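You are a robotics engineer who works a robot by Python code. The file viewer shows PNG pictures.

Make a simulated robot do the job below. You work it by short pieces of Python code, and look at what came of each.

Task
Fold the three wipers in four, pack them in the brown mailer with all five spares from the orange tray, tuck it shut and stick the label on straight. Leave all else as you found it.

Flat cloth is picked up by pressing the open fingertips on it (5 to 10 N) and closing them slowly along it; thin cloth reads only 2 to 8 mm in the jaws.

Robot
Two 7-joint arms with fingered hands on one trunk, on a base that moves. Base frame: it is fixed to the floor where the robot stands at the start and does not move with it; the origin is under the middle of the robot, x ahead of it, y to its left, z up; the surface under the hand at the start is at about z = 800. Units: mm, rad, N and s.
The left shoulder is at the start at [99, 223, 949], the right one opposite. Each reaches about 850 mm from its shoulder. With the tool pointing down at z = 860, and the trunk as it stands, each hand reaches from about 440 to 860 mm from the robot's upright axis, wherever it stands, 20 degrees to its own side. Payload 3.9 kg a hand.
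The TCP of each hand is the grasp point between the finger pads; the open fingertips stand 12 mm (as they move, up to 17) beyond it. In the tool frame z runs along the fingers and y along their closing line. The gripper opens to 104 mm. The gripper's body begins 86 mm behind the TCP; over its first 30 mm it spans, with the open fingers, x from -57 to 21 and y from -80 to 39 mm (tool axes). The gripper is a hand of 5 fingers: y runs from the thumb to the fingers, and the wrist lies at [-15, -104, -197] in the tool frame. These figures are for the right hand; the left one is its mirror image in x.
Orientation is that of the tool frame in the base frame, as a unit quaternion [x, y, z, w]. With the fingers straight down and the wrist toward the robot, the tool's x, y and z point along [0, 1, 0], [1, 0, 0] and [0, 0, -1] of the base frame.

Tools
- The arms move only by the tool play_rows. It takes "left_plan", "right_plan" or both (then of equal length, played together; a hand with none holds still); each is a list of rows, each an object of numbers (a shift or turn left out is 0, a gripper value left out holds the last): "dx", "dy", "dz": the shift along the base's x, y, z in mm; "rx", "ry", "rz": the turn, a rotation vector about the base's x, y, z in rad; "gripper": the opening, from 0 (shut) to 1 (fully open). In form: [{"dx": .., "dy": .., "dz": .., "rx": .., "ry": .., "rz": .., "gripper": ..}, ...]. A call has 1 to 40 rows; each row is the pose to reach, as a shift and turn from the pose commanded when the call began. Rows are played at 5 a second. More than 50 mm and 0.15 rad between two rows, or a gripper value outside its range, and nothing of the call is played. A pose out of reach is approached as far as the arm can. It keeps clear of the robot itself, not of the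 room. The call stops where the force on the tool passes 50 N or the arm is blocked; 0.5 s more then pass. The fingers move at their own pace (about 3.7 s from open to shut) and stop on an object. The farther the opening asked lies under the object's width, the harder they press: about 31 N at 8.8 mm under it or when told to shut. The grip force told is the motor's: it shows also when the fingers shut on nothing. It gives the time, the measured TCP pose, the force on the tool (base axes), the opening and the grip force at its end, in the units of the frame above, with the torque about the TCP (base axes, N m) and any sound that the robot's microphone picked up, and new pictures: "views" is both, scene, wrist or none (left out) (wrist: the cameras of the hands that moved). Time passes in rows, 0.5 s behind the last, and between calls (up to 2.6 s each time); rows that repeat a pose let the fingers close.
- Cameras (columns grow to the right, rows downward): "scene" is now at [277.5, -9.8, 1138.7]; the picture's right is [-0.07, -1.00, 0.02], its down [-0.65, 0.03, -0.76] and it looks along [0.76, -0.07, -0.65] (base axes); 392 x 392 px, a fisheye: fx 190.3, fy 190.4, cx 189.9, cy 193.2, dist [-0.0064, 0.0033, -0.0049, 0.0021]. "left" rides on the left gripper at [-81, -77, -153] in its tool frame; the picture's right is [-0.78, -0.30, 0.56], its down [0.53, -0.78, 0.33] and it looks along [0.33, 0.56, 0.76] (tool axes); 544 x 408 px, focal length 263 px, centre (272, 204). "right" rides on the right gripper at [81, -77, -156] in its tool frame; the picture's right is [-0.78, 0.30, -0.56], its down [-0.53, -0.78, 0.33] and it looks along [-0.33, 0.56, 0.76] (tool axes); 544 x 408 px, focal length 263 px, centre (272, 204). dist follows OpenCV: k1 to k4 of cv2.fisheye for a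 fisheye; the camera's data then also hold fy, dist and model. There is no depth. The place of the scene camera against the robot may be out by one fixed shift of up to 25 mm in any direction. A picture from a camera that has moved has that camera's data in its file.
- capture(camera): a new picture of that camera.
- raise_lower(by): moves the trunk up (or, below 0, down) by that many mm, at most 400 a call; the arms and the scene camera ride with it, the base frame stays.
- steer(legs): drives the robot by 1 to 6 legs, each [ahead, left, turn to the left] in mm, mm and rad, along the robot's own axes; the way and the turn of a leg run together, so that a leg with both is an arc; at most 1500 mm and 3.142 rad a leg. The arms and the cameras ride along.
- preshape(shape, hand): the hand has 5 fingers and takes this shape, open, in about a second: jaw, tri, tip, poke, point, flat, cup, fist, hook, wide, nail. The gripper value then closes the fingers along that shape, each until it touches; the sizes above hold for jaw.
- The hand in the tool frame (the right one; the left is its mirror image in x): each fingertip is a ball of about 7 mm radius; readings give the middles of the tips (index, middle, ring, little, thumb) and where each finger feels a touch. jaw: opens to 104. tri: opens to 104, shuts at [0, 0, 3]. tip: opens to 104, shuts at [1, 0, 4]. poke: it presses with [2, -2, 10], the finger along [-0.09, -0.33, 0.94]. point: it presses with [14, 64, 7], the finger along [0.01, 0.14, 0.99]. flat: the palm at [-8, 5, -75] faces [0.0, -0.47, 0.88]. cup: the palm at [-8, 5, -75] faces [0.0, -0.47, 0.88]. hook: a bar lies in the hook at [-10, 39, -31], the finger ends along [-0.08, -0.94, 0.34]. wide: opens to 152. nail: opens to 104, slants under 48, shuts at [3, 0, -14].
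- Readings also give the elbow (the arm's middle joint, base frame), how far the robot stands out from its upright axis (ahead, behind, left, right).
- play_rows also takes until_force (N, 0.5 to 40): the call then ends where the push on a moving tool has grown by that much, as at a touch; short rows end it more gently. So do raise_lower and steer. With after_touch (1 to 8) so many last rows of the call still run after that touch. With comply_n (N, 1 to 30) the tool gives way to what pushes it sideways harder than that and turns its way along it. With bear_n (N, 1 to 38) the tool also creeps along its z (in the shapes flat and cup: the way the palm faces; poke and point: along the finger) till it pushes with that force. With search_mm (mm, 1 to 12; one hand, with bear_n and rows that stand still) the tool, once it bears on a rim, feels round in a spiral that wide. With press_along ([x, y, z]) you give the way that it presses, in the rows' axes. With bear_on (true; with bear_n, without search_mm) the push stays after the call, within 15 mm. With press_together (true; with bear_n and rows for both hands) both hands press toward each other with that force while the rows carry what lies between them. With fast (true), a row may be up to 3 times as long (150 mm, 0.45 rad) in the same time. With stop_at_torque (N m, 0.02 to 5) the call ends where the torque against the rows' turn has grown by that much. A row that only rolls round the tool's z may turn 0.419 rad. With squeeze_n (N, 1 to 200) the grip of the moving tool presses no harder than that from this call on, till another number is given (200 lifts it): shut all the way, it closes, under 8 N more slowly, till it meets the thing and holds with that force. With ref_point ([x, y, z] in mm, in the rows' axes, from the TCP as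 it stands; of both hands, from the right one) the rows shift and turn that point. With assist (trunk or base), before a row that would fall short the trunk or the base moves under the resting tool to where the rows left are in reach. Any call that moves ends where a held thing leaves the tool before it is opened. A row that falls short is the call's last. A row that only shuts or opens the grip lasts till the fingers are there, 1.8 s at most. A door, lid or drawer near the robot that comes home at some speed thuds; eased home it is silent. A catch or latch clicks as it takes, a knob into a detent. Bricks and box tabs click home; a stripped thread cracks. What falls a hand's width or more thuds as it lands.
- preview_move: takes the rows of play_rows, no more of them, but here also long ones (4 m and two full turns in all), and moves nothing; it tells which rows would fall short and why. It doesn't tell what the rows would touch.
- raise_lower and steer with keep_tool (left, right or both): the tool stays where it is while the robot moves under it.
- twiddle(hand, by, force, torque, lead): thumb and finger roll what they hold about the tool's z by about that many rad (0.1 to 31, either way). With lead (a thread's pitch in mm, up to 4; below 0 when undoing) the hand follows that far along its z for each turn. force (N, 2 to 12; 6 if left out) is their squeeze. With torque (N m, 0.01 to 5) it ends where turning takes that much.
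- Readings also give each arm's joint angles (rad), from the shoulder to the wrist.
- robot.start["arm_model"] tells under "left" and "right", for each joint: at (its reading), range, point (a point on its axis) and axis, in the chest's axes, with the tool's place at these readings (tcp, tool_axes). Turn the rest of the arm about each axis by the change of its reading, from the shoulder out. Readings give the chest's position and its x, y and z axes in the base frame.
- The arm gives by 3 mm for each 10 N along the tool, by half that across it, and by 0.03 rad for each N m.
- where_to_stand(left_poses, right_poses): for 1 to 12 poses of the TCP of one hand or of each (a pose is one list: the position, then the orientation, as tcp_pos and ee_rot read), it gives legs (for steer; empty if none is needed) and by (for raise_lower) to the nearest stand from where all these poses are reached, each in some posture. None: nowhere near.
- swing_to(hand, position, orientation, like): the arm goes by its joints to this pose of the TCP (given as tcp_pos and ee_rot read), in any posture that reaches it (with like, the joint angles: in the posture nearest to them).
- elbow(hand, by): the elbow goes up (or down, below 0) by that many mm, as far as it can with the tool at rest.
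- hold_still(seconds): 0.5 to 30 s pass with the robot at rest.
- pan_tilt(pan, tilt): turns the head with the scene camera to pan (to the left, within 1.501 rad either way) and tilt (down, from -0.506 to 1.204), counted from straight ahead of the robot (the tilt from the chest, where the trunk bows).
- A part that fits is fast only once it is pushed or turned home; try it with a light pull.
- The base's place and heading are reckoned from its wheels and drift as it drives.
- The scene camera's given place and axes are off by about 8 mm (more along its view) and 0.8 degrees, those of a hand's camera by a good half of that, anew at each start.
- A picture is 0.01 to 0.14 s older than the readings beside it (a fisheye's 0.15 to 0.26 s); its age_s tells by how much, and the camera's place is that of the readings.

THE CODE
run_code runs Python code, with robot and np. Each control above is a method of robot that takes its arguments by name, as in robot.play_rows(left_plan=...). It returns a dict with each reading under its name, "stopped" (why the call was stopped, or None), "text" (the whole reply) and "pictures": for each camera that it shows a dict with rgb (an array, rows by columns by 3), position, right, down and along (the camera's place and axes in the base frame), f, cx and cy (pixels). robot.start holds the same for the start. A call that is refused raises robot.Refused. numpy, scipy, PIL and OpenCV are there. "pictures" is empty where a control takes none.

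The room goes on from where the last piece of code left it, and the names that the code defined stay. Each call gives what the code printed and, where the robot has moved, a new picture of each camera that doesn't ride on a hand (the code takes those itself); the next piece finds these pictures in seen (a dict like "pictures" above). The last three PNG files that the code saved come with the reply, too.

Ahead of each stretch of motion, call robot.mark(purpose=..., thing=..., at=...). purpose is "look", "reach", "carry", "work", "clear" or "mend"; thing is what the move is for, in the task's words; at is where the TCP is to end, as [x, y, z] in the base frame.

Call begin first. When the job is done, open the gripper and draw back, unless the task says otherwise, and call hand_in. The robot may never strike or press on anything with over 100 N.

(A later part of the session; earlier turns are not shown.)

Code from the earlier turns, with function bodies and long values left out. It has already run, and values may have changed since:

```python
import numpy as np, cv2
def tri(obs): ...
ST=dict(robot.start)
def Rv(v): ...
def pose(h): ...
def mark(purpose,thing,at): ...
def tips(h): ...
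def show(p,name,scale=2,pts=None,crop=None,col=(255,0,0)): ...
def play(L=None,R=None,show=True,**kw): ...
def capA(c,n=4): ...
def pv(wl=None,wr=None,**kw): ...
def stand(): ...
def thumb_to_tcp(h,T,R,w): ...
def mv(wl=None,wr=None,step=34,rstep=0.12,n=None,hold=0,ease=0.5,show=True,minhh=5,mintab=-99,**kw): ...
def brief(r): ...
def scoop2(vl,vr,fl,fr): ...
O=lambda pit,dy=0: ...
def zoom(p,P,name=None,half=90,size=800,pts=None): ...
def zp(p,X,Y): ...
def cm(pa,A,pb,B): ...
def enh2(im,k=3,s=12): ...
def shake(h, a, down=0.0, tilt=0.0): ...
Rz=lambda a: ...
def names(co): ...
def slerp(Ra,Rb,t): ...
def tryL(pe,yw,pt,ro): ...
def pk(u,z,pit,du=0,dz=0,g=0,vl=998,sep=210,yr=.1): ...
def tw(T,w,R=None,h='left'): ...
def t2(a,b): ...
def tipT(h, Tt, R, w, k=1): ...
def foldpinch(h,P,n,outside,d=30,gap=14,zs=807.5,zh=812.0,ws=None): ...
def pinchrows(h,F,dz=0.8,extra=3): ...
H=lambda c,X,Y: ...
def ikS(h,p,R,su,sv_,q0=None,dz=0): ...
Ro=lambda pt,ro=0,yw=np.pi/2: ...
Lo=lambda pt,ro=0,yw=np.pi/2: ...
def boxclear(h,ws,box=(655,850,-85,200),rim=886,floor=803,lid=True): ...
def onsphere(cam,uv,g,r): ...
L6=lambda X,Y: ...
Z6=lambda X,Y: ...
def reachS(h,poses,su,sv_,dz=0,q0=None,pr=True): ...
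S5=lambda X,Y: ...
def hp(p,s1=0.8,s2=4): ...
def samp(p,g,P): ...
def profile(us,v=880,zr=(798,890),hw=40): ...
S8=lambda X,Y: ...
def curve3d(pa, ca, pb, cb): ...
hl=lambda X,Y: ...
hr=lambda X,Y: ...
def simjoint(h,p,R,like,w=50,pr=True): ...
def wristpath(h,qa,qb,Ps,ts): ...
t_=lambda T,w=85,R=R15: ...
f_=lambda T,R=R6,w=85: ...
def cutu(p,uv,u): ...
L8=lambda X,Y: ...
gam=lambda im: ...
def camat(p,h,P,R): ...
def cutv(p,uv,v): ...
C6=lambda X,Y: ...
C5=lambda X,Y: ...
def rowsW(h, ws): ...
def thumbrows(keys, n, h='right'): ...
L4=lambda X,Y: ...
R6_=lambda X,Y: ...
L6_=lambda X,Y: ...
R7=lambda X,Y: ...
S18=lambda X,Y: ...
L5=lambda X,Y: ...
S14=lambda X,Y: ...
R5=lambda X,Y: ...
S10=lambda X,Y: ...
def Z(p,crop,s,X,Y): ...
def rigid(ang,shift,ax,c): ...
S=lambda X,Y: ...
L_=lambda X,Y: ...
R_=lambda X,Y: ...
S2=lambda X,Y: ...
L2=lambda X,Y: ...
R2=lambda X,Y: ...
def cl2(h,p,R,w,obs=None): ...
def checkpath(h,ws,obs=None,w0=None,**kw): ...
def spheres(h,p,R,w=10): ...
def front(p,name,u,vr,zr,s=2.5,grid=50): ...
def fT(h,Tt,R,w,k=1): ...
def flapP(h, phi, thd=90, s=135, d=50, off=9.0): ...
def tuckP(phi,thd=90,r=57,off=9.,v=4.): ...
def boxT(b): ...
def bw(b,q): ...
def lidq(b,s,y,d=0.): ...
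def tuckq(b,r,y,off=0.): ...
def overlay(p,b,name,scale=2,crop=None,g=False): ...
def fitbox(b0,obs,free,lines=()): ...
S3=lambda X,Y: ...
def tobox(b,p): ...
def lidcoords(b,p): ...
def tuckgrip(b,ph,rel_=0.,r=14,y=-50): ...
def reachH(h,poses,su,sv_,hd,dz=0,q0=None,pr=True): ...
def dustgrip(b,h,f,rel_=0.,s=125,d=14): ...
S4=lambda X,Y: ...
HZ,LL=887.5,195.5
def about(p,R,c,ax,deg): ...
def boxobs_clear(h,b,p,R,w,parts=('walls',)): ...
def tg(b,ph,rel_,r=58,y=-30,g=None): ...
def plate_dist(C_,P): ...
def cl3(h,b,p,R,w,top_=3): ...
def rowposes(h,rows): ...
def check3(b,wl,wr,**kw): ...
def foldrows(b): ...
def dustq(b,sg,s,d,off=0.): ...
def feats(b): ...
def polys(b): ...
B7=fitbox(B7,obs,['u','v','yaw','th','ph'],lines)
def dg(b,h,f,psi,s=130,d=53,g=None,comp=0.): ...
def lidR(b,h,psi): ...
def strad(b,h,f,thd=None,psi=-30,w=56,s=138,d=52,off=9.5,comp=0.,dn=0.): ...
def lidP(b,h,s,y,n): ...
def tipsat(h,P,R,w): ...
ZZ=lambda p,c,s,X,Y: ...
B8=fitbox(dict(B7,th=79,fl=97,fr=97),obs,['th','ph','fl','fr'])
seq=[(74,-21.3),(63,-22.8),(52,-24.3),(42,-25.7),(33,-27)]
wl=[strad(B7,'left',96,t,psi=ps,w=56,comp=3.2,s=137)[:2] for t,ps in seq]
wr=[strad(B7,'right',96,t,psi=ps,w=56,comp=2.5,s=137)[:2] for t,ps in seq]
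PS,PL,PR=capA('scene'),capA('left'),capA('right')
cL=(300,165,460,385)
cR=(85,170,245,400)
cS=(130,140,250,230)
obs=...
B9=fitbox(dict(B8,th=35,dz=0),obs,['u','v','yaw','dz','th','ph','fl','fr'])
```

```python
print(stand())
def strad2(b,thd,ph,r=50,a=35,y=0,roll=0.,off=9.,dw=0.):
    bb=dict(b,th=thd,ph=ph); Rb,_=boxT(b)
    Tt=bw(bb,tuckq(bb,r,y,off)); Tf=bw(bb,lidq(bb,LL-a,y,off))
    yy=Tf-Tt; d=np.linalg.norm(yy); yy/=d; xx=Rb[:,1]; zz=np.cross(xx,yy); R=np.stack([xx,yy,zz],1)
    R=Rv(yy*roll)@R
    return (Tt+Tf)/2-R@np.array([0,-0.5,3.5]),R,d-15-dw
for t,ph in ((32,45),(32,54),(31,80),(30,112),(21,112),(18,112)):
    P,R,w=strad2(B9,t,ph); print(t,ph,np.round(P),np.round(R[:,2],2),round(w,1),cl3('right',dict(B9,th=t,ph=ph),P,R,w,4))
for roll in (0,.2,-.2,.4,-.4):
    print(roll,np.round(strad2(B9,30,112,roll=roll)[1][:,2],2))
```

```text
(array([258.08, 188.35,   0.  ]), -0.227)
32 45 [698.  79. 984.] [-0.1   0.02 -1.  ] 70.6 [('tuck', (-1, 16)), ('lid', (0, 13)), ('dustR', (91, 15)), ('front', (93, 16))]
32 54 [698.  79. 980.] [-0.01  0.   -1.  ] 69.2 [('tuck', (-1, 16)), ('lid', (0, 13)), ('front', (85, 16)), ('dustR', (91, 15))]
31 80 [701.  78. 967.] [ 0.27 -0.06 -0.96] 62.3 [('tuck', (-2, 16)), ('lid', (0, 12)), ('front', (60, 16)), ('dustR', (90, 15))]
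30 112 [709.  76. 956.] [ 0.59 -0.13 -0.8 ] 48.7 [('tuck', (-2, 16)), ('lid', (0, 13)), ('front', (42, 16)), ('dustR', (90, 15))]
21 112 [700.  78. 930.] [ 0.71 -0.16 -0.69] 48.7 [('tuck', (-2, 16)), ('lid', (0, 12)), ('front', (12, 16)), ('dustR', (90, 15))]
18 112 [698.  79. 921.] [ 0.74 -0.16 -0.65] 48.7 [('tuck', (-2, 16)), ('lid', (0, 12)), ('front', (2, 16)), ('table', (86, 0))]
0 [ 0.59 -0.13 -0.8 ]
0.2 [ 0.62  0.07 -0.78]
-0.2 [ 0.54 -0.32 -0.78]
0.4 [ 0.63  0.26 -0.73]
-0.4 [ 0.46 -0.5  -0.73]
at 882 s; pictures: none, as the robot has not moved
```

```python
s0,hd0=stand()
# left hold pose
def holdL(b,h,thd,psi,s=146,y=112,n=8.5,w=56):
    bb=dict(b,th=thd); R=lidR(bb,h,psi); return tipT(h,lidP(bb,h,s,y,n),R,w,0),R,w
for psi in (-40,-50,-60):
    for t in (32,20,0):
        P,R,w=holdL(B9,'left',t,psi); print(psi,t,np.round(P),np.round(tobox(B9,tipsat('left',P,R,w)[3])),cl3('left',dict(B9,th=t,fl=88),P,R,w,3))
reachH('left',[holdL(B9,'left',t,-52) for t in (32,20,0)],s0[0],s0[1],hd0)
for roll in (0,.25,.5):
    print('roll',roll)
    PPs=[holdL(B9,'right',32,-50),(strad2(B9,32,45,roll=roll)[0]+[0,-20,35],strad2(B9,32,45,roll=roll)[1])]+[strad2(B9,t,ph,roll=roll) for t,ph in ((32,54),(31,80),(30,112),(20,112))]
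    reachH('right',PPs,s0[0],s0[1],hd0)
    print(robot.preview_move(right_plan=rowsW('right',[(p[0],p[1],60) for p in PPs]))['text'][:700])
```

```text
-40 32 [773. 203. 945.] [-143.  158.  123.] [('lid', (-1, 13)), ('dustL', (6, 16)), ('left', (28, 16))]
-40 20 [763. 205. 917.] [-147.  158.   92.] [('lid', (-1, 12)), ('left', (2, 16)), ('dustL', (6, 16))]
-40 0 [760. 206. 868.] [-140.  158.   42.] [('lid', (-1, 12)), ('left', (1, 16)), ('dustL', (6, 16))]
-50 32 [776. 206. 949.] [-138.  167.  130.] [('lid', (-1, 13)), ('dustL', (15, 16)), ('left', (38, 16))]
-50 20 [766. 209. 921.] [-144.  167.  101.] [('lid', (-1, 12)), ('left', (14, 16)), ('dustL', (15, 16))]
-50 0 [761. 210. 873.] [-140.  167.   50.] [('lid', (-1, 12)), ('left', (10, 16)), ('dustL', (15, 16))]
-60 32 [779. 208. 953.] [-133.  174.  139.] [('lid', (-1, 13)), ('dustL', (19, 14)), ('tuck', (41, 12))]
-60 20 [768. 211. 926.] [-141.  174.  110.] [('lid', (-1, 12)), ('dustL', (19, 14)), ('left', (25, 16))]
-60 0 [762. 212. 878.] [-140.  174.   61.] [('lid', (-1, 12)), ('left', (16, 16)), ('dustL', (19, 14))]
0 [1.23, 0.63, -1.4, 0.92, -0.39, 1.38, 1.95] e=0,0.00
1 [1.16, 0.71, -1.37, 1.07, -0.43, 1.26, 1.75] e=0,0.00
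2 [0.99, 0.76, -1.24, 1.19, -0.54, 1.12, 1.41] e=0,0.00
roll 0
0 [1.21, 0.63, -1.39, 0.85, -0.37, 1.44, 1.92] e=0,0.00
1 [2.06, 0.36, -1.98, 1.88, 1.34, -1.18, 1.58] e=0,0.00
2 [1.74, 0.36, -1.75, 1.94, 1.0, -1.42, 1.65] e=0,0.00
3 [1.58, 0.37, -1.76, 2.08, 0.54, -1.59, 1.79] e=0,0.00
4 [0.96, 0.37, -1.44, 2.11, -0.32, -1.68, 1.41] e=0,0.00
5 [0.39, 0.28, -1.09, 2.05, -0.87, -1.3, 1.16] e=0,0.00
right hand would fall short: row 2, 3, 4, 5, 6 (row 2: joint 5, 6, 7 at its end (1 is at the shoulder); short by 51.0 mm and 0.559 rad; another posture of the arm reaches the last pose; with assist the robot looks for a place from which the rows are in reach)
right fingertips at the last pose, as now bent (base frame): [[731.0, -36.0, 948.0], [724.0, -52.0, 947.0], [714.0, -65.0, 948.0], [700.0, -75.0, 956.0], [684.0, -24.0, 898.0]]
roll 0.25
0 [1.21, 0.63, -1.39, 0.85, -0.37, 1.44, 1.92] e=0,0.00
1 [1.86, 0.56, -1.79, 1.97, 1.2, -1.13, 1.62] e=0,0.00
2 [1.54, 0.53, -1.57, 2.02, 0.87, -1.32, 1.65] e=0,0.00
3 [1.23, 0.54, -1.44, 2.16, 0.35, -1.44, 1.62] e=0,0.00
4 [0.64, 0.46, -1.11, 2.17, -0.36, -1.28, 1.29] e=0,0.00
5 [0.29, 0.38, -0.95, 2.1, -0.75, -0.97, 1.25] e=0,0.00
right hand would fall short: row 2, 3, 4 (row 2: joint 3, 7 at its end (1 is at the shoulder); short by 51.0 mm and 0.506 rad; another posture of the arm reaches the last pose; with assist the robot looks for a place from which the rows are in reach)
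right fingertips at the last pose, as now bent (base frame): [[730.0, -36.0, 949.0], [726.0, -52.0, 945.0], [719.0, -67.0, 944.0], [706.0, -81.0, 948.0], [684.0, -24.0, 898.0]]
roll 0.5
0 [1.21, 0.63, -1.39, 0.85, -0.37, 1.44, 1.92] e=0,0.00
1 [1.59, 0.72, -1.54, 2.03, 1.09, -1.06, 1.62] e=0,0.00
2 [1.27, 0.66, -1.33, 2.08, 0.78, -1.18, 1.61] e=0,0.00
3 [0.9, 0.62, -1.12, 2.18, 0.3, -1.19, 1.49] e=0,0.00
4 [0.47, 0.52, -0.91, 2.17, -0.25, -0.91, 1.3] e=0,0.00
5 [0.2, 0.44, -0.79, 2.09, -0.61, -0.62, 1.33] e=0,0.00
every row is in reach
right fingertips at the last pose, as now bent (base frame): [[729.0, -36.0, 950.0], [728.0, -52.0, 944.0], [724.0, -67.0, 939.0], [714.0, -83.0, 941.0], [684.0, -24.0, 898.0]]
at 882 s; pictures: scene
```

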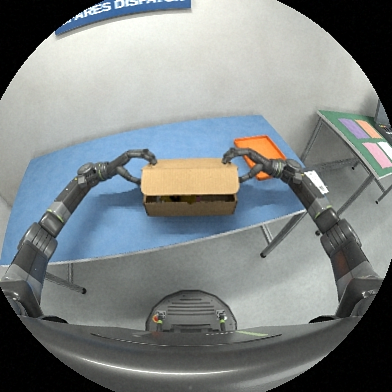

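```python
def strad3(b,thd,ph,r=50,a=35,y=0,gam_=0.,roll=0.,off=9.,dw=0.):
    # middle finger on the lid, thumb on the tuck flap; the hand is turned by gam_ about the lid's normal
    bb=dict(b,th=thd,ph=ph); Rb,_=boxT(b); n=Rb@(lidq(bb,0,0,1)-lidq(bb,0,0))
    Tt=bw(bb,tuckq(bb,r,y,off)); Tf=bw(bb,lidq(bb,LL-a,y,off)); ey=Rb[:,1]
    xx=Rv(n*gam_)@ey; D=Tf-Tt; D=D-ey*(D@xx)/(ey@xx); d=np.linalg.norm(D); yy=D/d
    R=np.stack([xx,yy,np.cross(xx,yy)],1); R=Rv(yy*roll)@R
    return Tt+D/2-R@np.array([0,-0.5,3.5]),R,d-15-dw
def rpath(y,g,roll):
    P0,R0,_=holdL(B9,'right',32,-48); P1,R1,w1=strad3(B9,32,45,y=y,gam_=g,roll=roll)
    return [(P0,R0,None),((P0+P1)/2+[8,-10,62],slerp(R0,R1,.5),75),(P1+[0,-5,22],R1,75)]+[strad3(B9,t,ph,y=y,gam_=g,roll=roll) for t,ph in ((32,54),(31,80),(30,112),(20,112))]
for y,g,roll in ((0,.3,0),(0,.5,0),(-30,.3,0),(-30,.5,0),(-30,.3,.15),(-15,.45,.12),(-50,.3,.1)):
    print(y,g,roll,[round(p[2]) for p in rpath(y,g,roll)[3:]]); 
    pl=pv(None,rpath(y,g,roll))
    reachH('right',rpath(y,g,roll)[2:],s0[0],s0[1],hd0)
```

```text
0 0.3 0 [72, 64, 49, 49]
27 rows: right hand would fall short: row 14, 15, 16, 17, 18, 19, 20, 21, 22, 23, 24, 25, 26, 27 (row 14: joint 3, 7 at its end (1 is at the shoulder); short by 13.0 mm and 0.105 rad; another posture of the arm reaches the last pose; with assist the robot looks for a place from which the rows are in reach) || hand-hand (69, 17, 12, 19)  table (np.float64(92.4), 26, 'right', 16)
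0 [2.3, 0.27, -2.57, 1.83, -0.17, 0.13, 3.0] e=3,0.35
1 [1.78, 0.49, -1.82, 1.96, 1.03, -1.04, 1.47] e=0,0.00
2 [1.28, 0.56, -1.45, 2.13, 0.44, -1.3, 1.43] e=0,0.00
3 [0.65, 0.49, -1.09, 2.18, -0.26, -1.18, 1.2] e=0,0.00
4 [0.33, 0.43, -0.95, 2.12, -0.63, -0.91, 1.16] e=0,0.00
0 0.5 0 [78, 67, 50, 50]
25 rows: right hand would fall short: row 14, 15, 16, 17, 18, 19, 20, 21, 22, 23 (row 14: joint 3, 7 at its end (1 is at the shoulder); short by 17.0 mm and 0.105 rad; another posture of the arm reaches the last pose; with assist the robot looks for a place from which the rows are in reach) || hand-hand (54, 15, 12, 19)  table (np.float64(92.4), 24, 'right', 16)
0 [2.32, 0.22, -2.57, 1.8, -0.18, 0.18, 3.0] e=1,0.16
1 [1.83, 0.52, -1.92, 1.91, 1.18, -0.76, 1.26] e=0,0.00
2 [1.19, 0.64, -1.34, 2.09, 0.58, -1.05, 1.22] e=0,0.00
3 [0.62, 0.59, -1.0, 2.15, -0.05, -0.89, 1.14] e=0,0.00
4 [0.34, 0.52, -0.88, 2.11, -0.39, -0.66, 1.1] e=0,0.00
-30 0.3 0 [72, 64, 49, 49]
27 rows: right hand would fall short: row 14, 15, 16, 17, 18, 19, 20, 21, 22, 23, 24, 25, 26, 27 (row 14: joint 3, 7 at its end (1 is at the shoulder); short by 11.0 mm and 0.105 rad; another posture of the arm reaches the last pose; with assist the robot looks for a place from which the rows are in reach) || hand-hand (98, 17, 12, 19)  table (np.float64(92.4), 26, 'right', 16)
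0 [2.29, 0.37, -2.57, 1.82, -0.27, 0.21, 3.0] e=4,0.36
1 [2.22, 0.4, -2.57, 1.89, -0.3, 0.02, 3.0] e=5,0.37
2 [1.37, 0.66, -1.55, 2.17, 0.47, -1.22, 1.48] e=0,0.00
3 [0.66, 0.61, -1.08, 2.22, -0.22, -1.14, 1.24] e=0,0.00
4 [0.31, 0.52, -0.91, 2.16, -0.6, -0.87, 1.18] e=0,0.00
-30 0.5 0 [78, 67, 50, 50]
25 rows: right hand would fall short: row 14, 15, 16, 17, 18, 19, 20, 21, 22, 23, 24 (row 14: joint 3, 7 at its end (1 is at the shoulder); short by 17.0 mm and 0.105 rad; another posture of the arm reaches the last pose; with assist the robot looks for a place from which the rows are in reach) || hand-hand (83, 15, 12, 19)  table (np.float64(92.4), 24, 'right', 16)
0 [2.31, 0.32, -2.57, 1.81, -0.28, 0.23, 3.0] e=2,0.17
1 [2.24, 0.35, -2.57, 1.87, -0.32, 0.06, 3.0] e=2,0.18
2 [1.41, 0.75, -1.6, 2.12, 0.6, -0.89, 1.36] e=0,0.00
3 [0.69, 0.73, -1.07, 2.18, -0.06, -0.83, 1.27] e=0,0.00
4 [0.33, 0.62, -0.85, 2.13, -0.37, -0.61, 1.15] e=0,0.00
-30 0.3 0.15 [72, 64, 49, 49]
26 rows: right hand would fall short: row 14, 15, 16, 17, 18, 19, 20, 21, 22, 23, 24 (row 14: joint 3, 7 at its end (1 is at the shoulder); short by 14.0 mm and 0.122 rad; another posture of the arm reaches the last pose; with assist the robot looks for a place from which the rows are in reach) || hand-hand (99, 16, 12, 19)  table (np.float64(92.4), 25, 'right', 16)
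0 [2.28, 0.42, -2.57, 1.87, -0.19, 0.13, 3.0] e=3,0.26
1 [1.73, 0.67, -1.8, 2.01, 1.05, -0.89, 1.41] e=0,0.00
2 [1.13, 0.73, -1.29, 2.16, 0.49, -1.1, 1.34] e=0,0.00
3 [0.55, 0.65, -0.95, 2.2, -0.13, -0.91, 1.22] e=0,0.00
4 [0.25, 0.55, -0.8, 2.14, -0.48, -0.65, 1.19] e=0,0.00
-15 0.45 0.12 [76, 66, 50, 50]
25 rows: right hand would fall short: row 14, 15, 16, 17, 18, 19, 20 (row 14: joint 3, 7 at its end (1 is at the shoulder); short by 14.0 mm and 0.087 rad; another posture of the arm reaches the last pose; with assist the robot looks for a place from which the rows are in reach) || hand-hand (73, 15, 12, 19)  table (np.float64(92.4), 24, 'right', 16)
0 [2.3, 0.31, -2.57, 1.83, -0.17, 0.16, 3.0] e=1,0.13
1 [1.92, 0.57, -2.06, 1.94, 1.2, -0.59, 1.34] e=0,0.00
2 [1.15, 0.72, -1.31, 2.1, 0.61, -0.94, 1.23] e=0,0.00
3 [0.56, 0.65, -0.93, 2.15, 0.0, -0.77, 1.15] e=0,0.00
4 [0.28, 0.56, -0.79, 2.1, -0.3, -0.53, 1.09] e=0,0.00
-50 0.3 0.1 [72, 64, 49, 49]
27 rows: right hand would fall short: row 14, 15, 16, 17, 18, 19, 20, 21, 22, 23, 24, 25, 26, 27 (row 14: joint 3, 7 at its end (1 is at the shoulder); short by 8.0 mm and 0.07 rad; another posture of the arm reaches the last pose; with assist the robot looks for a place from which the rows are in reach) || hand-hand (118, 16, 12, 19)  table (np.float64(92.4), 26, 'right', 16)
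0 [2.28, 0.47, -2.57, 1.85, -0.28, 0.21, 3.0] e=4,0.30
1 [2.21, 0.49, -2.57, 1.91, -0.32, 0.02, 3.0] e=4,0.30
2 [1.33, 0.79, -1.52, 2.19, 0.5, -1.05, 1.46] e=0,0.00
3 [0.64, 0.73, -1.04, 2.23, -0.16, -0.95, 1.32] e=0,0.00
4 [0.27, 0.62, -0.83, 2.17, -0.52, -0.7, 1.25] e=0,0.00
at 882 s; pictures: scene
```

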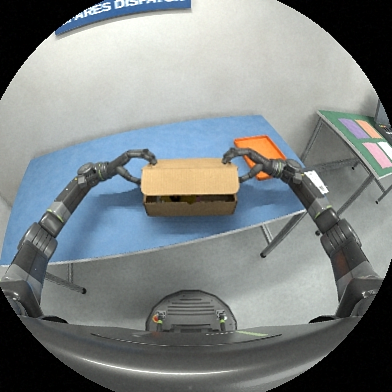

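```python
GAM,YS,TH1=.35,-8,29.5
def thumbpose(b,thd,ph,R,w,r=50,y=YS,off=9.):
    bb=dict(b,th=thd,ph=ph); return thumb_to_tcp('right',bw(bb,tuckq(bb,r,y,off)),R,w),R,w
def plan1(GAM,phs=90):
    Rs=strad3(B9,TH1,phs,y=YS,gam_=GAM)[1]
    Pa,Ra,_=holdL(B9,'right',33.5,-42,y=106,s=145,n=8.5,w=55)
    Pe=thumbpose(B9,TH1,43,Rs,62)[0]
    wr=[(Pa,Ra),(Pa+[-8,-2,34],slerp(Ra,Rs,.22),62),(Pa*.45+Pe*.55+[0,-14,40],slerp(Ra,Rs,.7),62),(Pe,Rs,62)]
    wl=[holdL(B9,'left',t,ps,y=111,s=144,n=8)[:2] for t,ps in ((33.5,-42),(32,-51),(30.5,-55),(TH1,-55))]
    return wl,wr,Rs
for g in (.25,.35,.45):
    wl,wr,Rs=plan1(g); print(g,np.round(Rs[:,2],2),np.round(wr[-1][0]))
    rest=[thumbpose(B9,TH1,70,Rs,62)]+[strad3(B9,t,ph,y=YS,gam_=g) for t,ph in ((TH1,90),(TH1,112),(20,112))]
    pv(wl+[wl[-1]]*4,wr+rest)
    reachH('right',wr+rest,s0[0],s0[1],hd0)
wl,wr,Rs=plan1(.35)
check3(dict(B9,th=33,fl=88,fr=88),wl,wr,step=22); check3(dict(B9,th=TH1,fl=88,fr=88),wl,wr,step=22)
```

```text
0.25 [ 0.4   0.11 -0.91] [684.  79. 995.]
24 rows: every row is in reach || hand-hand (85, 17, 19, 19)  table (np.float64(91.8), 0, 'left', 3)
0 [1.13, 0.64, -1.32, 0.89, -0.29, 1.38, 1.9] e=0,0.00
1 [1.24, 0.93, -1.46, 1.4, -0.28, 0.87, 2.02] e=0,0.00
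2 [1.46, 1.01, -1.59, 2.13, 0.68, -0.52, 1.2] e=0,0.00
3 [1.25, 0.56, -1.43, 2.27, 0.27, -1.47, 1.48] e=0,0.00
4 [1.06, 0.55, -1.31, 2.23, 0.18, -1.44, 1.36] e=0,0.00
5 [0.95, 0.52, -1.22, 2.18, 0.13, -1.4, 1.26] e=0,0.00
6 [0.56, 0.45, -1.01, 2.18, -0.31, -1.2, 1.1] e=0,0.00
7 [0.3, 0.4, -0.93, 2.12, -0.67, -0.94, 1.13] e=0,0.00
0.35 [ 0.38  0.19 -0.9 ] [684.  81. 995.]
22 rows: every row is in reach || hand-hand (82, 16, 19, 19)  table (np.float64(92.2), 0, 'left', 3)
0 [1.13, 0.64, -1.32, 0.89, -0.29, 1.38, 1.9] e=0,0.00
1 [1.24, 0.92, -1.45, 1.38, -0.28, 0.9, 2.02] e=0,0.00
2 [1.36, 1.02, -1.49, 2.09, 0.87, -0.46, 0.97] e=0,0.00
3 [1.15, 0.61, -1.32, 2.27, 0.3, -1.33, 1.37] e=0,0.00
4 [1.0, 0.59, -1.24, 2.23, 0.23, -1.3, 1.28] e=0,0.00
5 [0.92, 0.57, -1.18, 2.18, 0.2, -1.26, 1.21] e=0,0.00
6 [0.56, 0.51, -0.98, 2.19, -0.22, -1.07, 1.12] e=0,0.00
7 [0.31, 0.46, -0.9, 2.13, -0.56, -0.82, 1.13] e=0,0.00
0.45 [ 0.35  0.26 -0.9 ] [684.  84. 995.]
21 rows: every row is in reach || hand-hand (78, 15, 19, 19)  table (np.float64(92.0), 0, 'left', 3)
0 [1.13, 0.64, -1.32, 0.89, -0.29, 1.38, 1.9] e=0,0.00
1 [1.23, 0.9, -1.45, 1.35, -0.27, 0.94, 2.01] e=0,0.00
2 [1.41, 1.02, -1.54, 2.04, 1.08, -0.36, 0.78] e=0,0.00
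3 [1.1, 0.66, -1.25, 2.25, 0.37, -1.19, 1.28] e=0,0.00
4 [0.96, 0.64, -1.18, 2.21, 0.31, -1.16, 1.2] e=0,0.00
5 [0.9, 0.61, -1.13, 2.16, 0.3, -1.12, 1.14] e=0,0.00
6 [0.55, 0.56, -0.93, 2.17, -0.1, -0.93, 1.08] e=0,0.00
7 [0.31, 0.51, -0.86, 2.12, -0.43, -0.7, 1.09] e=0,0.00
left [('dustL', -4), ('dustL', 2), ('lid', 0), ('lid', -1), ('lid', -3), ('lid', -4), ('lid', -5), ('lid', -6), ('lid', -7), ('lid', -7), ('lid', -8), ('lid', -9), ('lid', -9), ('lid', -9), ('lid', -9)]
right [('dustR', -9), ('dustR', -4), ('lid', 0), ('dustR', 6), ('dustR', 7), ('dustR', 6), ('dustR', -3), ('tuck', -7), ('tuck', -4), ('tuck', 1), ('tuck', 4), ('tuck', 4), ('tuck', 2), ('tuck', 0), ('tuck', -3)]
left [('dustL', -3), ('dustL', 2), ('dustL', 7), ('lid', 6), ('lid', 5), ('lid', 4), ('lid', 3), ('lid', 2), ('lid', 2), ('lid', 1), ('lid', 1), ('lid', 0), ('lid', 0), ('lid', -1), ('lid', -1)]
right [('dustR', -9), ('dustR', -4), ('dustR', 1), ('dustR', 6), ('dustR', 7), ('dustR', 6), ('lid', -3), ('lid', -5), ('lid', 3), ('tuck', 9), ('tuck', 12), ('tuck', 13), ('tuck', 12), ('tuck', 10), ('tuck', 7)]
at 882 s; pictures: scene
```

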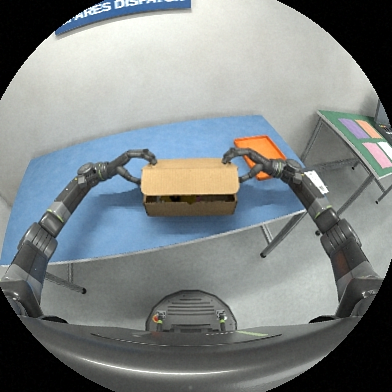

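```python
Rs=strad3(B9,TH1,90,y=YS,gam_=GAM)[1]
Pa,Ra,_=holdL(B9,'right',33.5,-43,y=106,s=145,n=8.5,w=55)
Pe=thumbpose(B9,TH1,41,Rs,62)[0]
wr=[(Pa,Ra),(Pa+[-8,-10,50],slerp(Ra,Rs,.22),62),(Pa*.5+Pe*.5+[0,-14,58],slerp(Ra,Rs,.66),62),(Pe,Rs,62)]
wl=[holdL(B9,'left',t,ps,y=111,s=144,n=8)[:2] for t,ps in ((33.5,-43),(31,-52),(29.8,-55),(TH1,-55))]
rest=[thumbpose(B9,TH1,70,Rs,62)]+[strad3(B9,t,ph,y=YS,gam_=GAM) for t,ph in ((TH1,90),(TH1,112),(20,112))]
pv(wl+[wl[-1]]*4,wr+rest); pl=pv(wl,wr,step=26,rstep=.11)
for (Pl,Rl,w_l),(Pr,Rr,w_r) in zip(rowposes('left',pl['left_plan']),rowposes('right',pl['right_plan'])):
    q=lidcoords(dict(B9,th=0),tipsat('left',Pl,Rl,56)[0]); t=np.degrees(np.arctan2(q[2],q[0])-np.arcsin(8/np.hypot(q[0],q[2])))
    print(round(t,1),cl3('right',dict(B9,th=t,fl=88,fr=88),Pr,Rr,w_r,2),cl3('left',dict(B9,th=t,fl=88,fr=88),Pl,Rl,56,2))
```

```text
23 rows: every row is in reach || hand-hand (81, 16, 19, 19)  table (np.float64(92.0), 0, 'left', 3)
16 rows: every row is in reach || hand-hand (92, 15, 19, 12)  table (np.float64(93.1), 0, 'left', 3)
35.5 [('dustR', (-10, 16)), ('lid', (-3, 12))] [('dustL', (-4, 16)), ('lid', (-1, 12))]
34.9 [('dustR', (-6, 16)), ('lid', (-3, 12))] [('lid', (-1, 12)), ('dustL', (1, 16))]
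34.1 [('lid', (-2, 12)), ('dustR', (-1, 16))] [('lid', (-1, 12)), ('dustL', (5, 16))]
33.3 [('lid', (3, 13)), ('dustR', (6, 16))] [('lid', (-1, 13)), ('dustL', (9, 16))]
32.1 [('dustR', (12, 16)), ('lid', (21, 13))] [('lid', (-1, 13)), ('dustL', (13, 16))]
31.1 [('lid', (16, 16)), ('dustR', (16, 16))] [('lid', (-1, 13)), ('dustL', (16, 16))]
30.7 [('lid', (15, 16)), ('dustR', (15, 16))] [('lid', (-1, 12)), ('dustL', (17, 16))]
30.4 [('lid', (9, 16)), ('dustR', (10, 16))] [('lid', (-1, 12)), ('dustL', (17, 16))]
30.1 [('lid', (12, 16)), ('tuck', (12, 16))] [('lid', (-1, 13)), ('dustL', (18, 16))]
29.9 [('lid', (19, 16)), ('tuck', (19, 16))] [('lid', (-1, 13)), ('dustL', (18, 16))]
29.8 [('lid', (23, 16)), ('tuck', (23, 16))] [('lid', (-1, 12)), ('dustL', (18, 16))]
29.7 [('tuck', (24, 16)), ('lid', (25, 16))] [('lid', (-1, 12)), ('dustL', (18, 16))]
29.7 [('tuck', (22, 16)), ('lid', (27, 16))] [('lid', (-1, 12)), ('dustL', (18, 16))]
29.6 [('tuck', (18, 16)), ('lid', (30, 16))] [('lid', (-1, 12)), ('dustL', (18, 16))]
29.5 [('tuck', (14, 16)), ('lid', (33, 13))] [('lid', (-1, 13)), ('dustL', (18, 16))]
29.5 [('tuck', (9, 16)), ('lid', (24, 13))] [('lid', (-1, 12)), ('dustL', (18, 16))]
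at 882 s; pictures: scene
```

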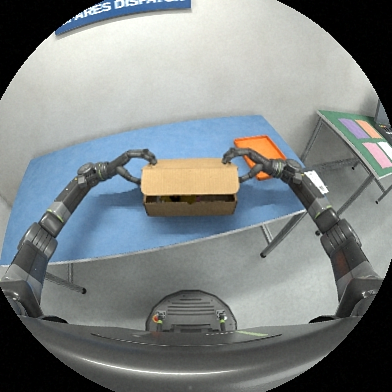

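```python
mark('reach','tuck flap of the mailer',wr[-1][0])
mv(wl,wr,step=26,rstep=.11)
PS,PL,PR=capA('scene'),capA('left'),capA('right')
B10=dict(B9,th=TH1,fl=88,fr=88)
overlay(PS,B10,'s.png',6,crop=(110,110,270,240))
overlay(PL,B10,'l.png',2); overlay(PR,B10,'r.png',2)
for h in ('left','right'): print(h,[lidcoords(B10,t).tolist() for t in tips(h)])
print({k:v for k,v in ST.items() if 'touch' in k or 'torque' in k})
```

```text
16 rows hand-hand (92, 15, 19, 12)  table (np.float64(93.1), 0, 'left', 3)
t=888.2 stopped=None
 L uvz[775.58 206.4  944.1 ] z^[-0.52, -0.47, -0.71] y^[0.1, -0.86, 0.5] F[0.32 0.56 0.  ] w=55.8 g=0.0 q=[1.1, 0.6, -1.1, 1.0, -0.7, 1.4, 2.1]
 R uvz[685.77  81.82 996.1 ] z^[0.39, 0.19, -0.9] y^[0.92, 0.01, 0.39] F[ 1.08 -0.44  0.1 ] w=61.2 g=0.1 q=[1.8, 0.6, -2.0, 2.3, 0.3, -1.2, 2.0]
  > left_touch: [-, [14.6, 34.0, 11.4], -, -, -]
left [[144.4, 110.3, 7.9], [128.0, 110.1, 7.5], [111.0, 111.8, 11.4], [95.6, 117.5, 23.3], [138.7, 169.0, -32.3]]
right [[193.5, 15.6, 33.8], [188.5, -1.0, 34.0], [186.1, -16.6, 36.1], [187.7, -33.8, 46.1], [237.8, -6.7, -25.6]]
{'left_ft_torque': [-0.11, 0.04, 0.03], 'right_ft_torque': [0.05, 0.08, 0.09], 'left_touch': [None, [14.6, 34.0, 11.4], None, None, None], 'right_touch': [[5.8, 29.9, 6.8], [-10.8, 27.8, 5.9], [-27.0, 25.2, 3.4], None, [0.0, -30.8, 8.5]]}
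at 888 s; pictures: scene, s.png, l.png, r.png
```

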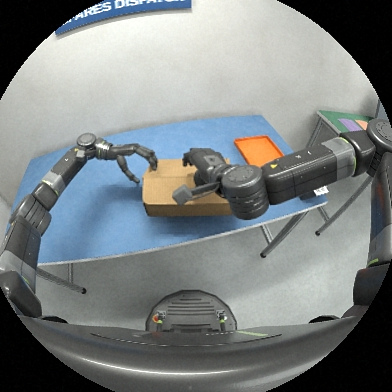

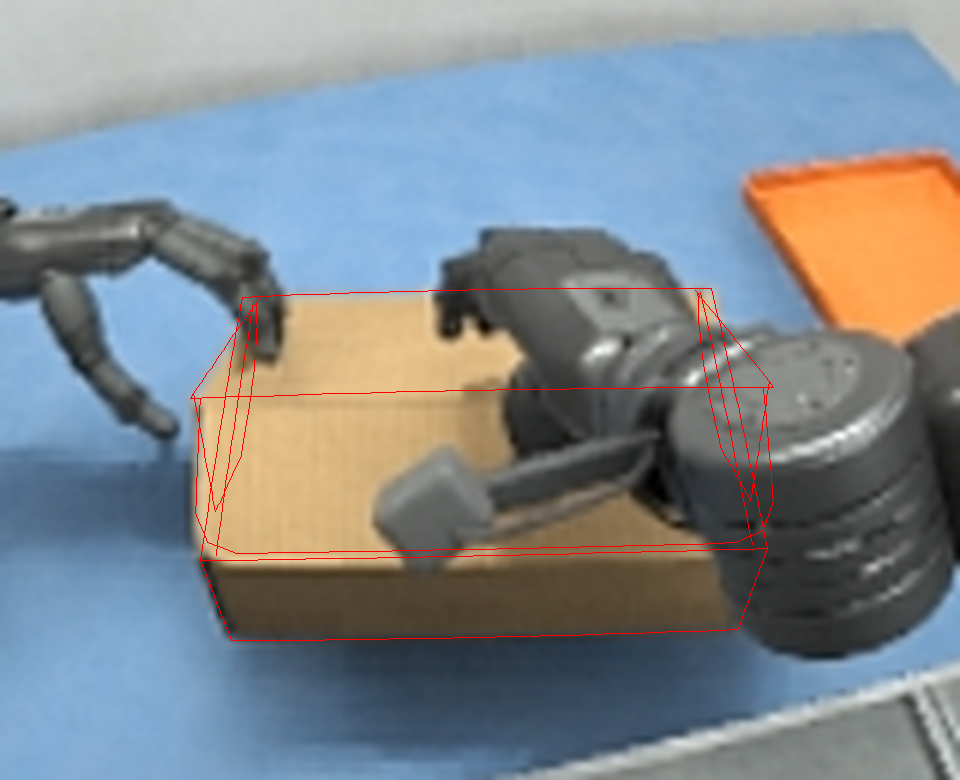

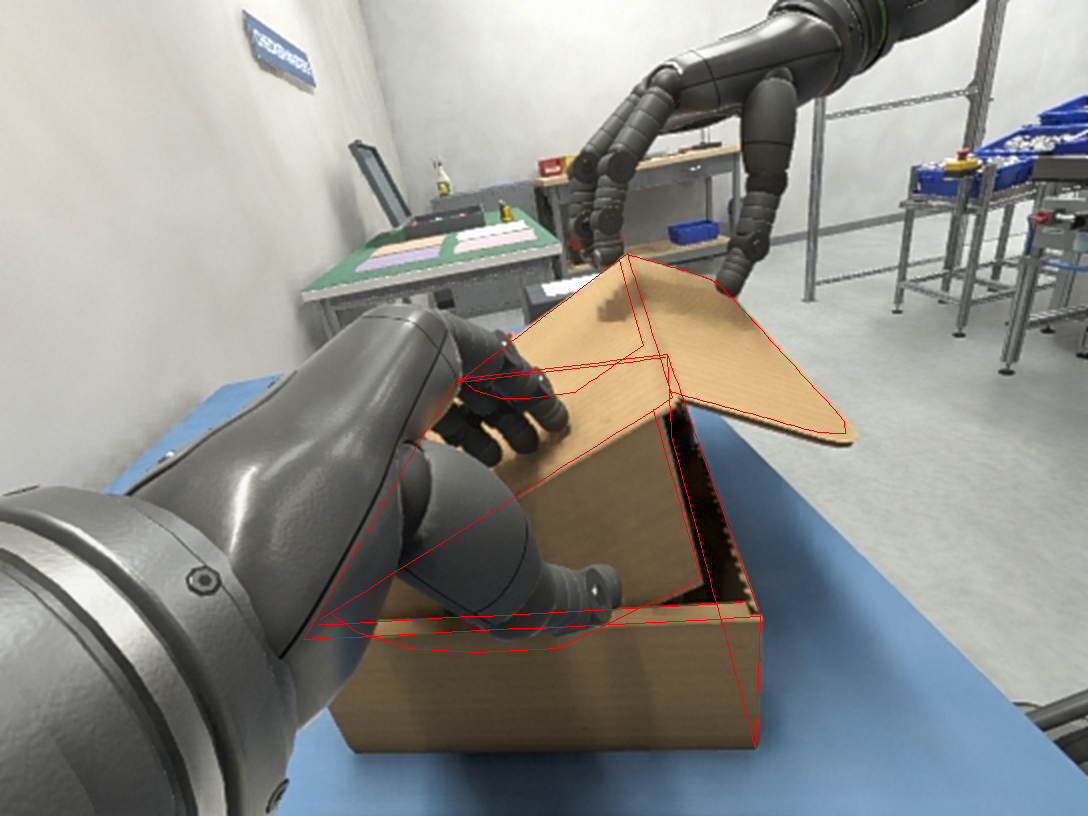

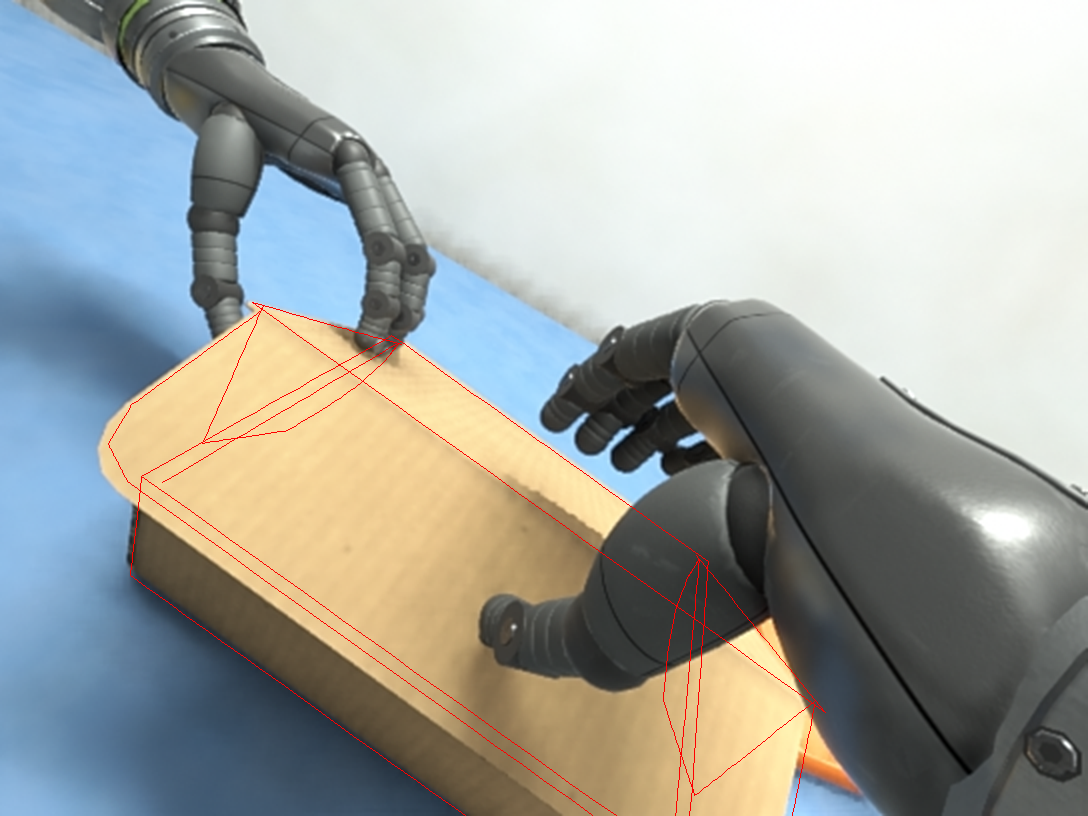

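```python
def upd(r,show=True):
    global ST
    for h in ('left','right'): ST.pop(h+'_touch',None)
    for k,v in r.items():
        if k not in('pictures','text'): ST[k]=v
    if show: brief(r)
    return r
B10=dict(B9,th=TH1,fl=88,fr=88,u=B9['u']-1.0)
ws=[thumbpose(B10,TH1,ph,Rs,62) for ph in (50,59,68,77,84)]
for ph,dw in ((90,0),(96,1),(102,2),(107,2.5),(111,3),(114,3)):
    ws.append(strad3(B10,TH1,ph,y=YS,gam_=GAM,dw=dw))
print([round(w[2],1) for w in ws])
rows=rowsW('right',ws+[ws[-1]])
print(robot.preview_move(right_plan=rows)['text'][:120])
print(np.round(np.linalg.norm(np.diff([pose('right')[0]]+[w[0] for w in ws],axis=0),axis=1),1))
mark('work','tuck flap of the mailer',ws[-1][0])
play(None,rows)
PS,PL,PR=capA('scene'),capA('left'),capA('right')
B11=dict(B10,ph=112)
overlay(PS,B11,'s.png',6,crop=(110,110,270,240))
overlay(PL,B11,'l.png',2); overlay(PR,B11,'r.png',2)
for h in ('left','right'): print(h,[lidcoords(B11,t).tolist() for t in tips(h)])
print({k:v for k,v in ST.items() if 'touch' in k or 'torque' in k})
```

```text
[62, 62, 62, 62, 62, np.float64(60.3), np.float64(56.5), np.float64(52.6), np.float64(49.5), np.float64(46.9), np.float64(45.2)]
every row is in reach
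right fingertips at the last pose, as now bent (base frame): [[741.0, -40.0, 976.0], [740.0, -57.0
[7.4 8.  8.  8.  6.2 4.8 2.7 2.7 2.3 1.8 1.3]
t=891.1 stopped=None
 L uvz[775.27 206.46 944.2 ] z^[-0.52, -0.47, -0.71] y^[0.1, -0.86, 0.5] F[-0.13  0.18 -0.4 ] w=55.9 g=0.1 q=[1.1, 0.6, -1.1, 0.9, -0.7, 1.4, 2.1]
 R uvz[705.05  72.64 954.5 ] z^[0.61, 0.19, -0.77] y^[0.78, -0.03, 0.62] F[-3.49  1.57  2.7 ] w=43.9 g=0.0 q=[1.6, 0.5, -2.1, 2.2, -0.2, -1.3, 2.1]
  > right_touch: [-, -, -, -, [-1.2, -27.8, 10.8]]
left [[143.9, 110.5, 8.3], [127.5, 110.2, 7.8], [110.5, 112.0, 11.7], [95.1, 117.6, 23.7], [138.2, 169.2, -31.9]]
right [[166.0, 6.3, 5.7], [161.4, -9.8, 6.1], [155.5, -25.0, 9.1], [161.7, -42.7, 14.5], [186.9, -3.8, -44.1]]
{'left_ft_torque': [-0.08, 0.04, 0.0], 'right_ft_torque': [0.08, 0.14, 0.01], 'right_touch': [None, None, None, None, [-1.2, -27.8, 10.8]]}
at 891 s; pictures: scene, s.png, l.png, r.png
```

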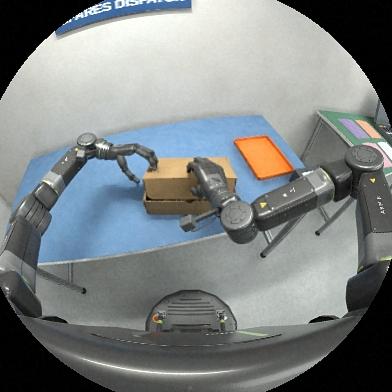

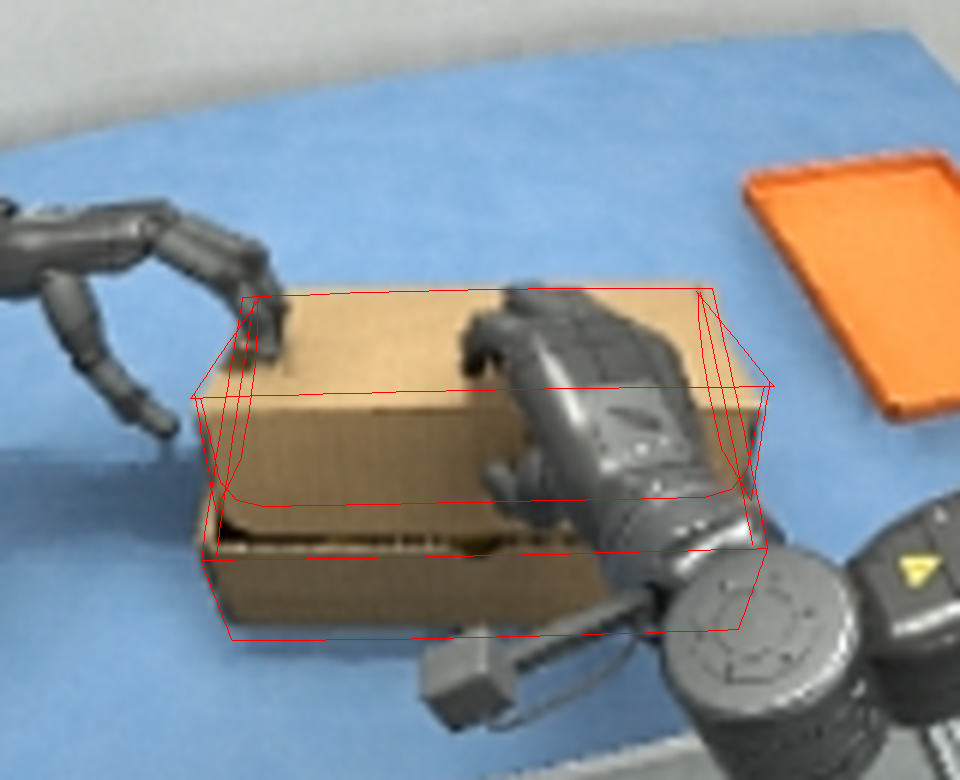

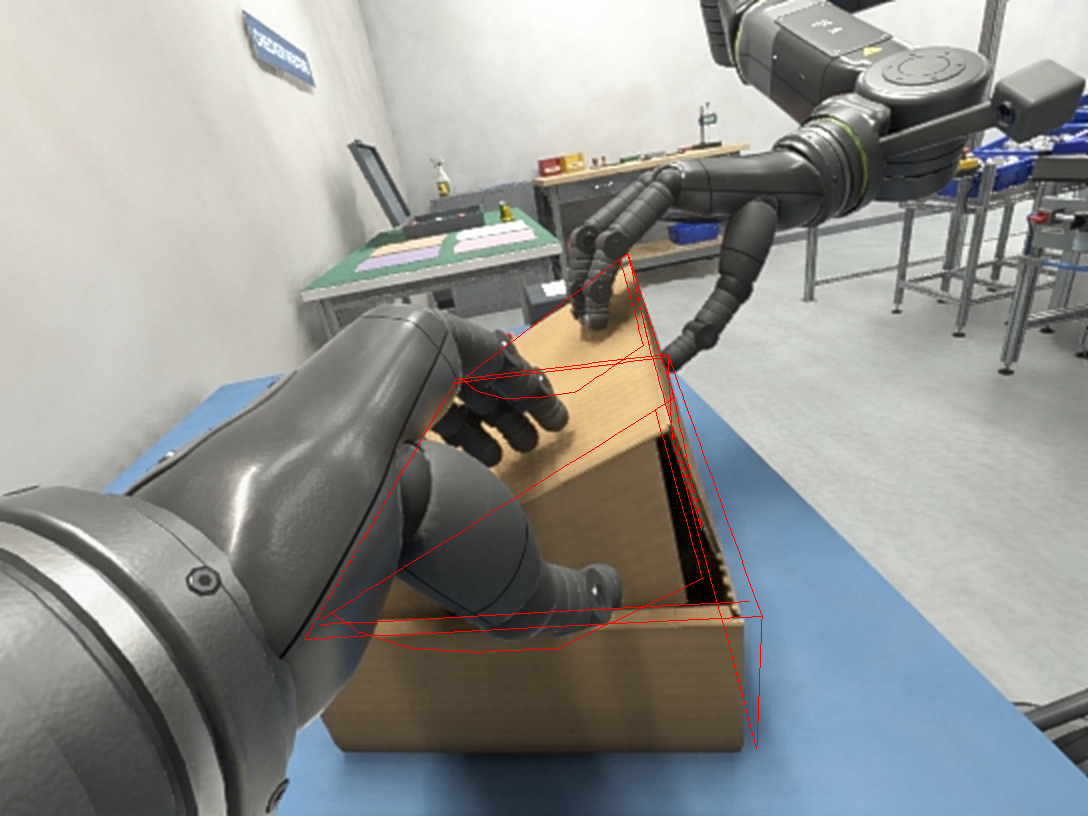

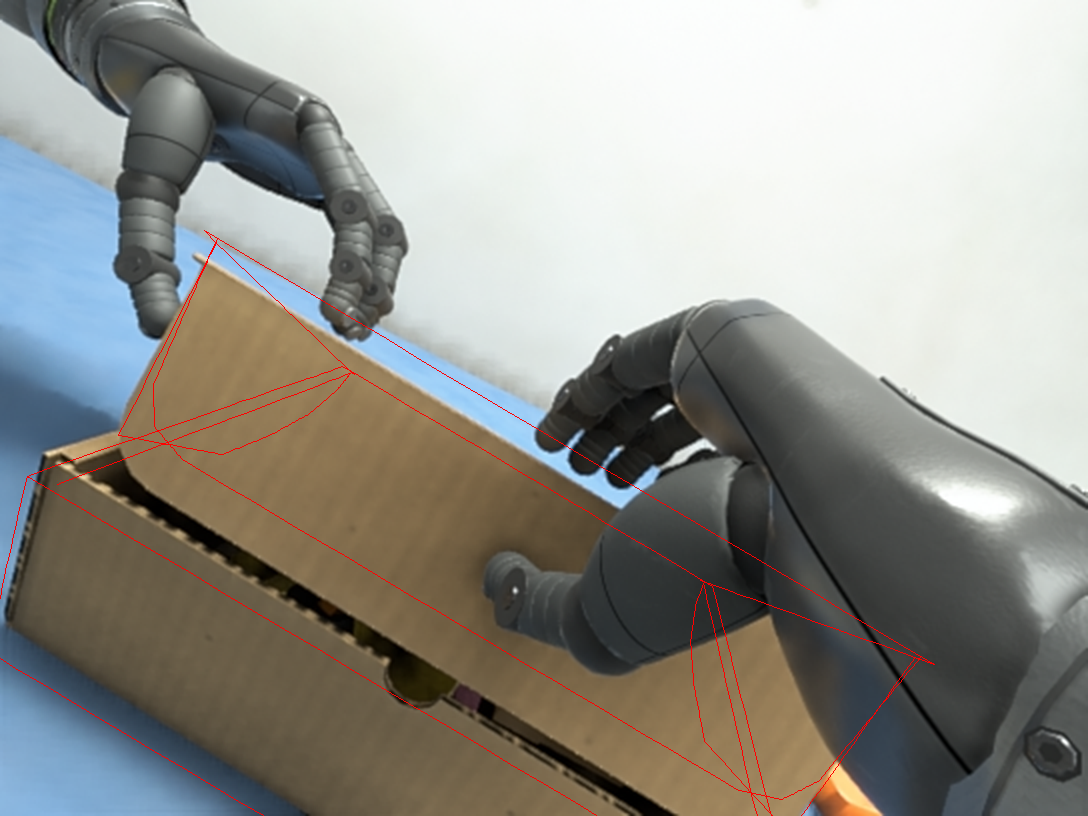

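```python
cL=(300,120,400,385); cR=(0,110,130,325)
show(PL,'l.png',4.5,crop=cL); show(PR,'r.png',5,crop=cR)
cS=(130,140,250,230); show(PS,'s.png',8,crop=cS)
```

```text
at 891 s; pictures: l.png, r.png, s.png
```

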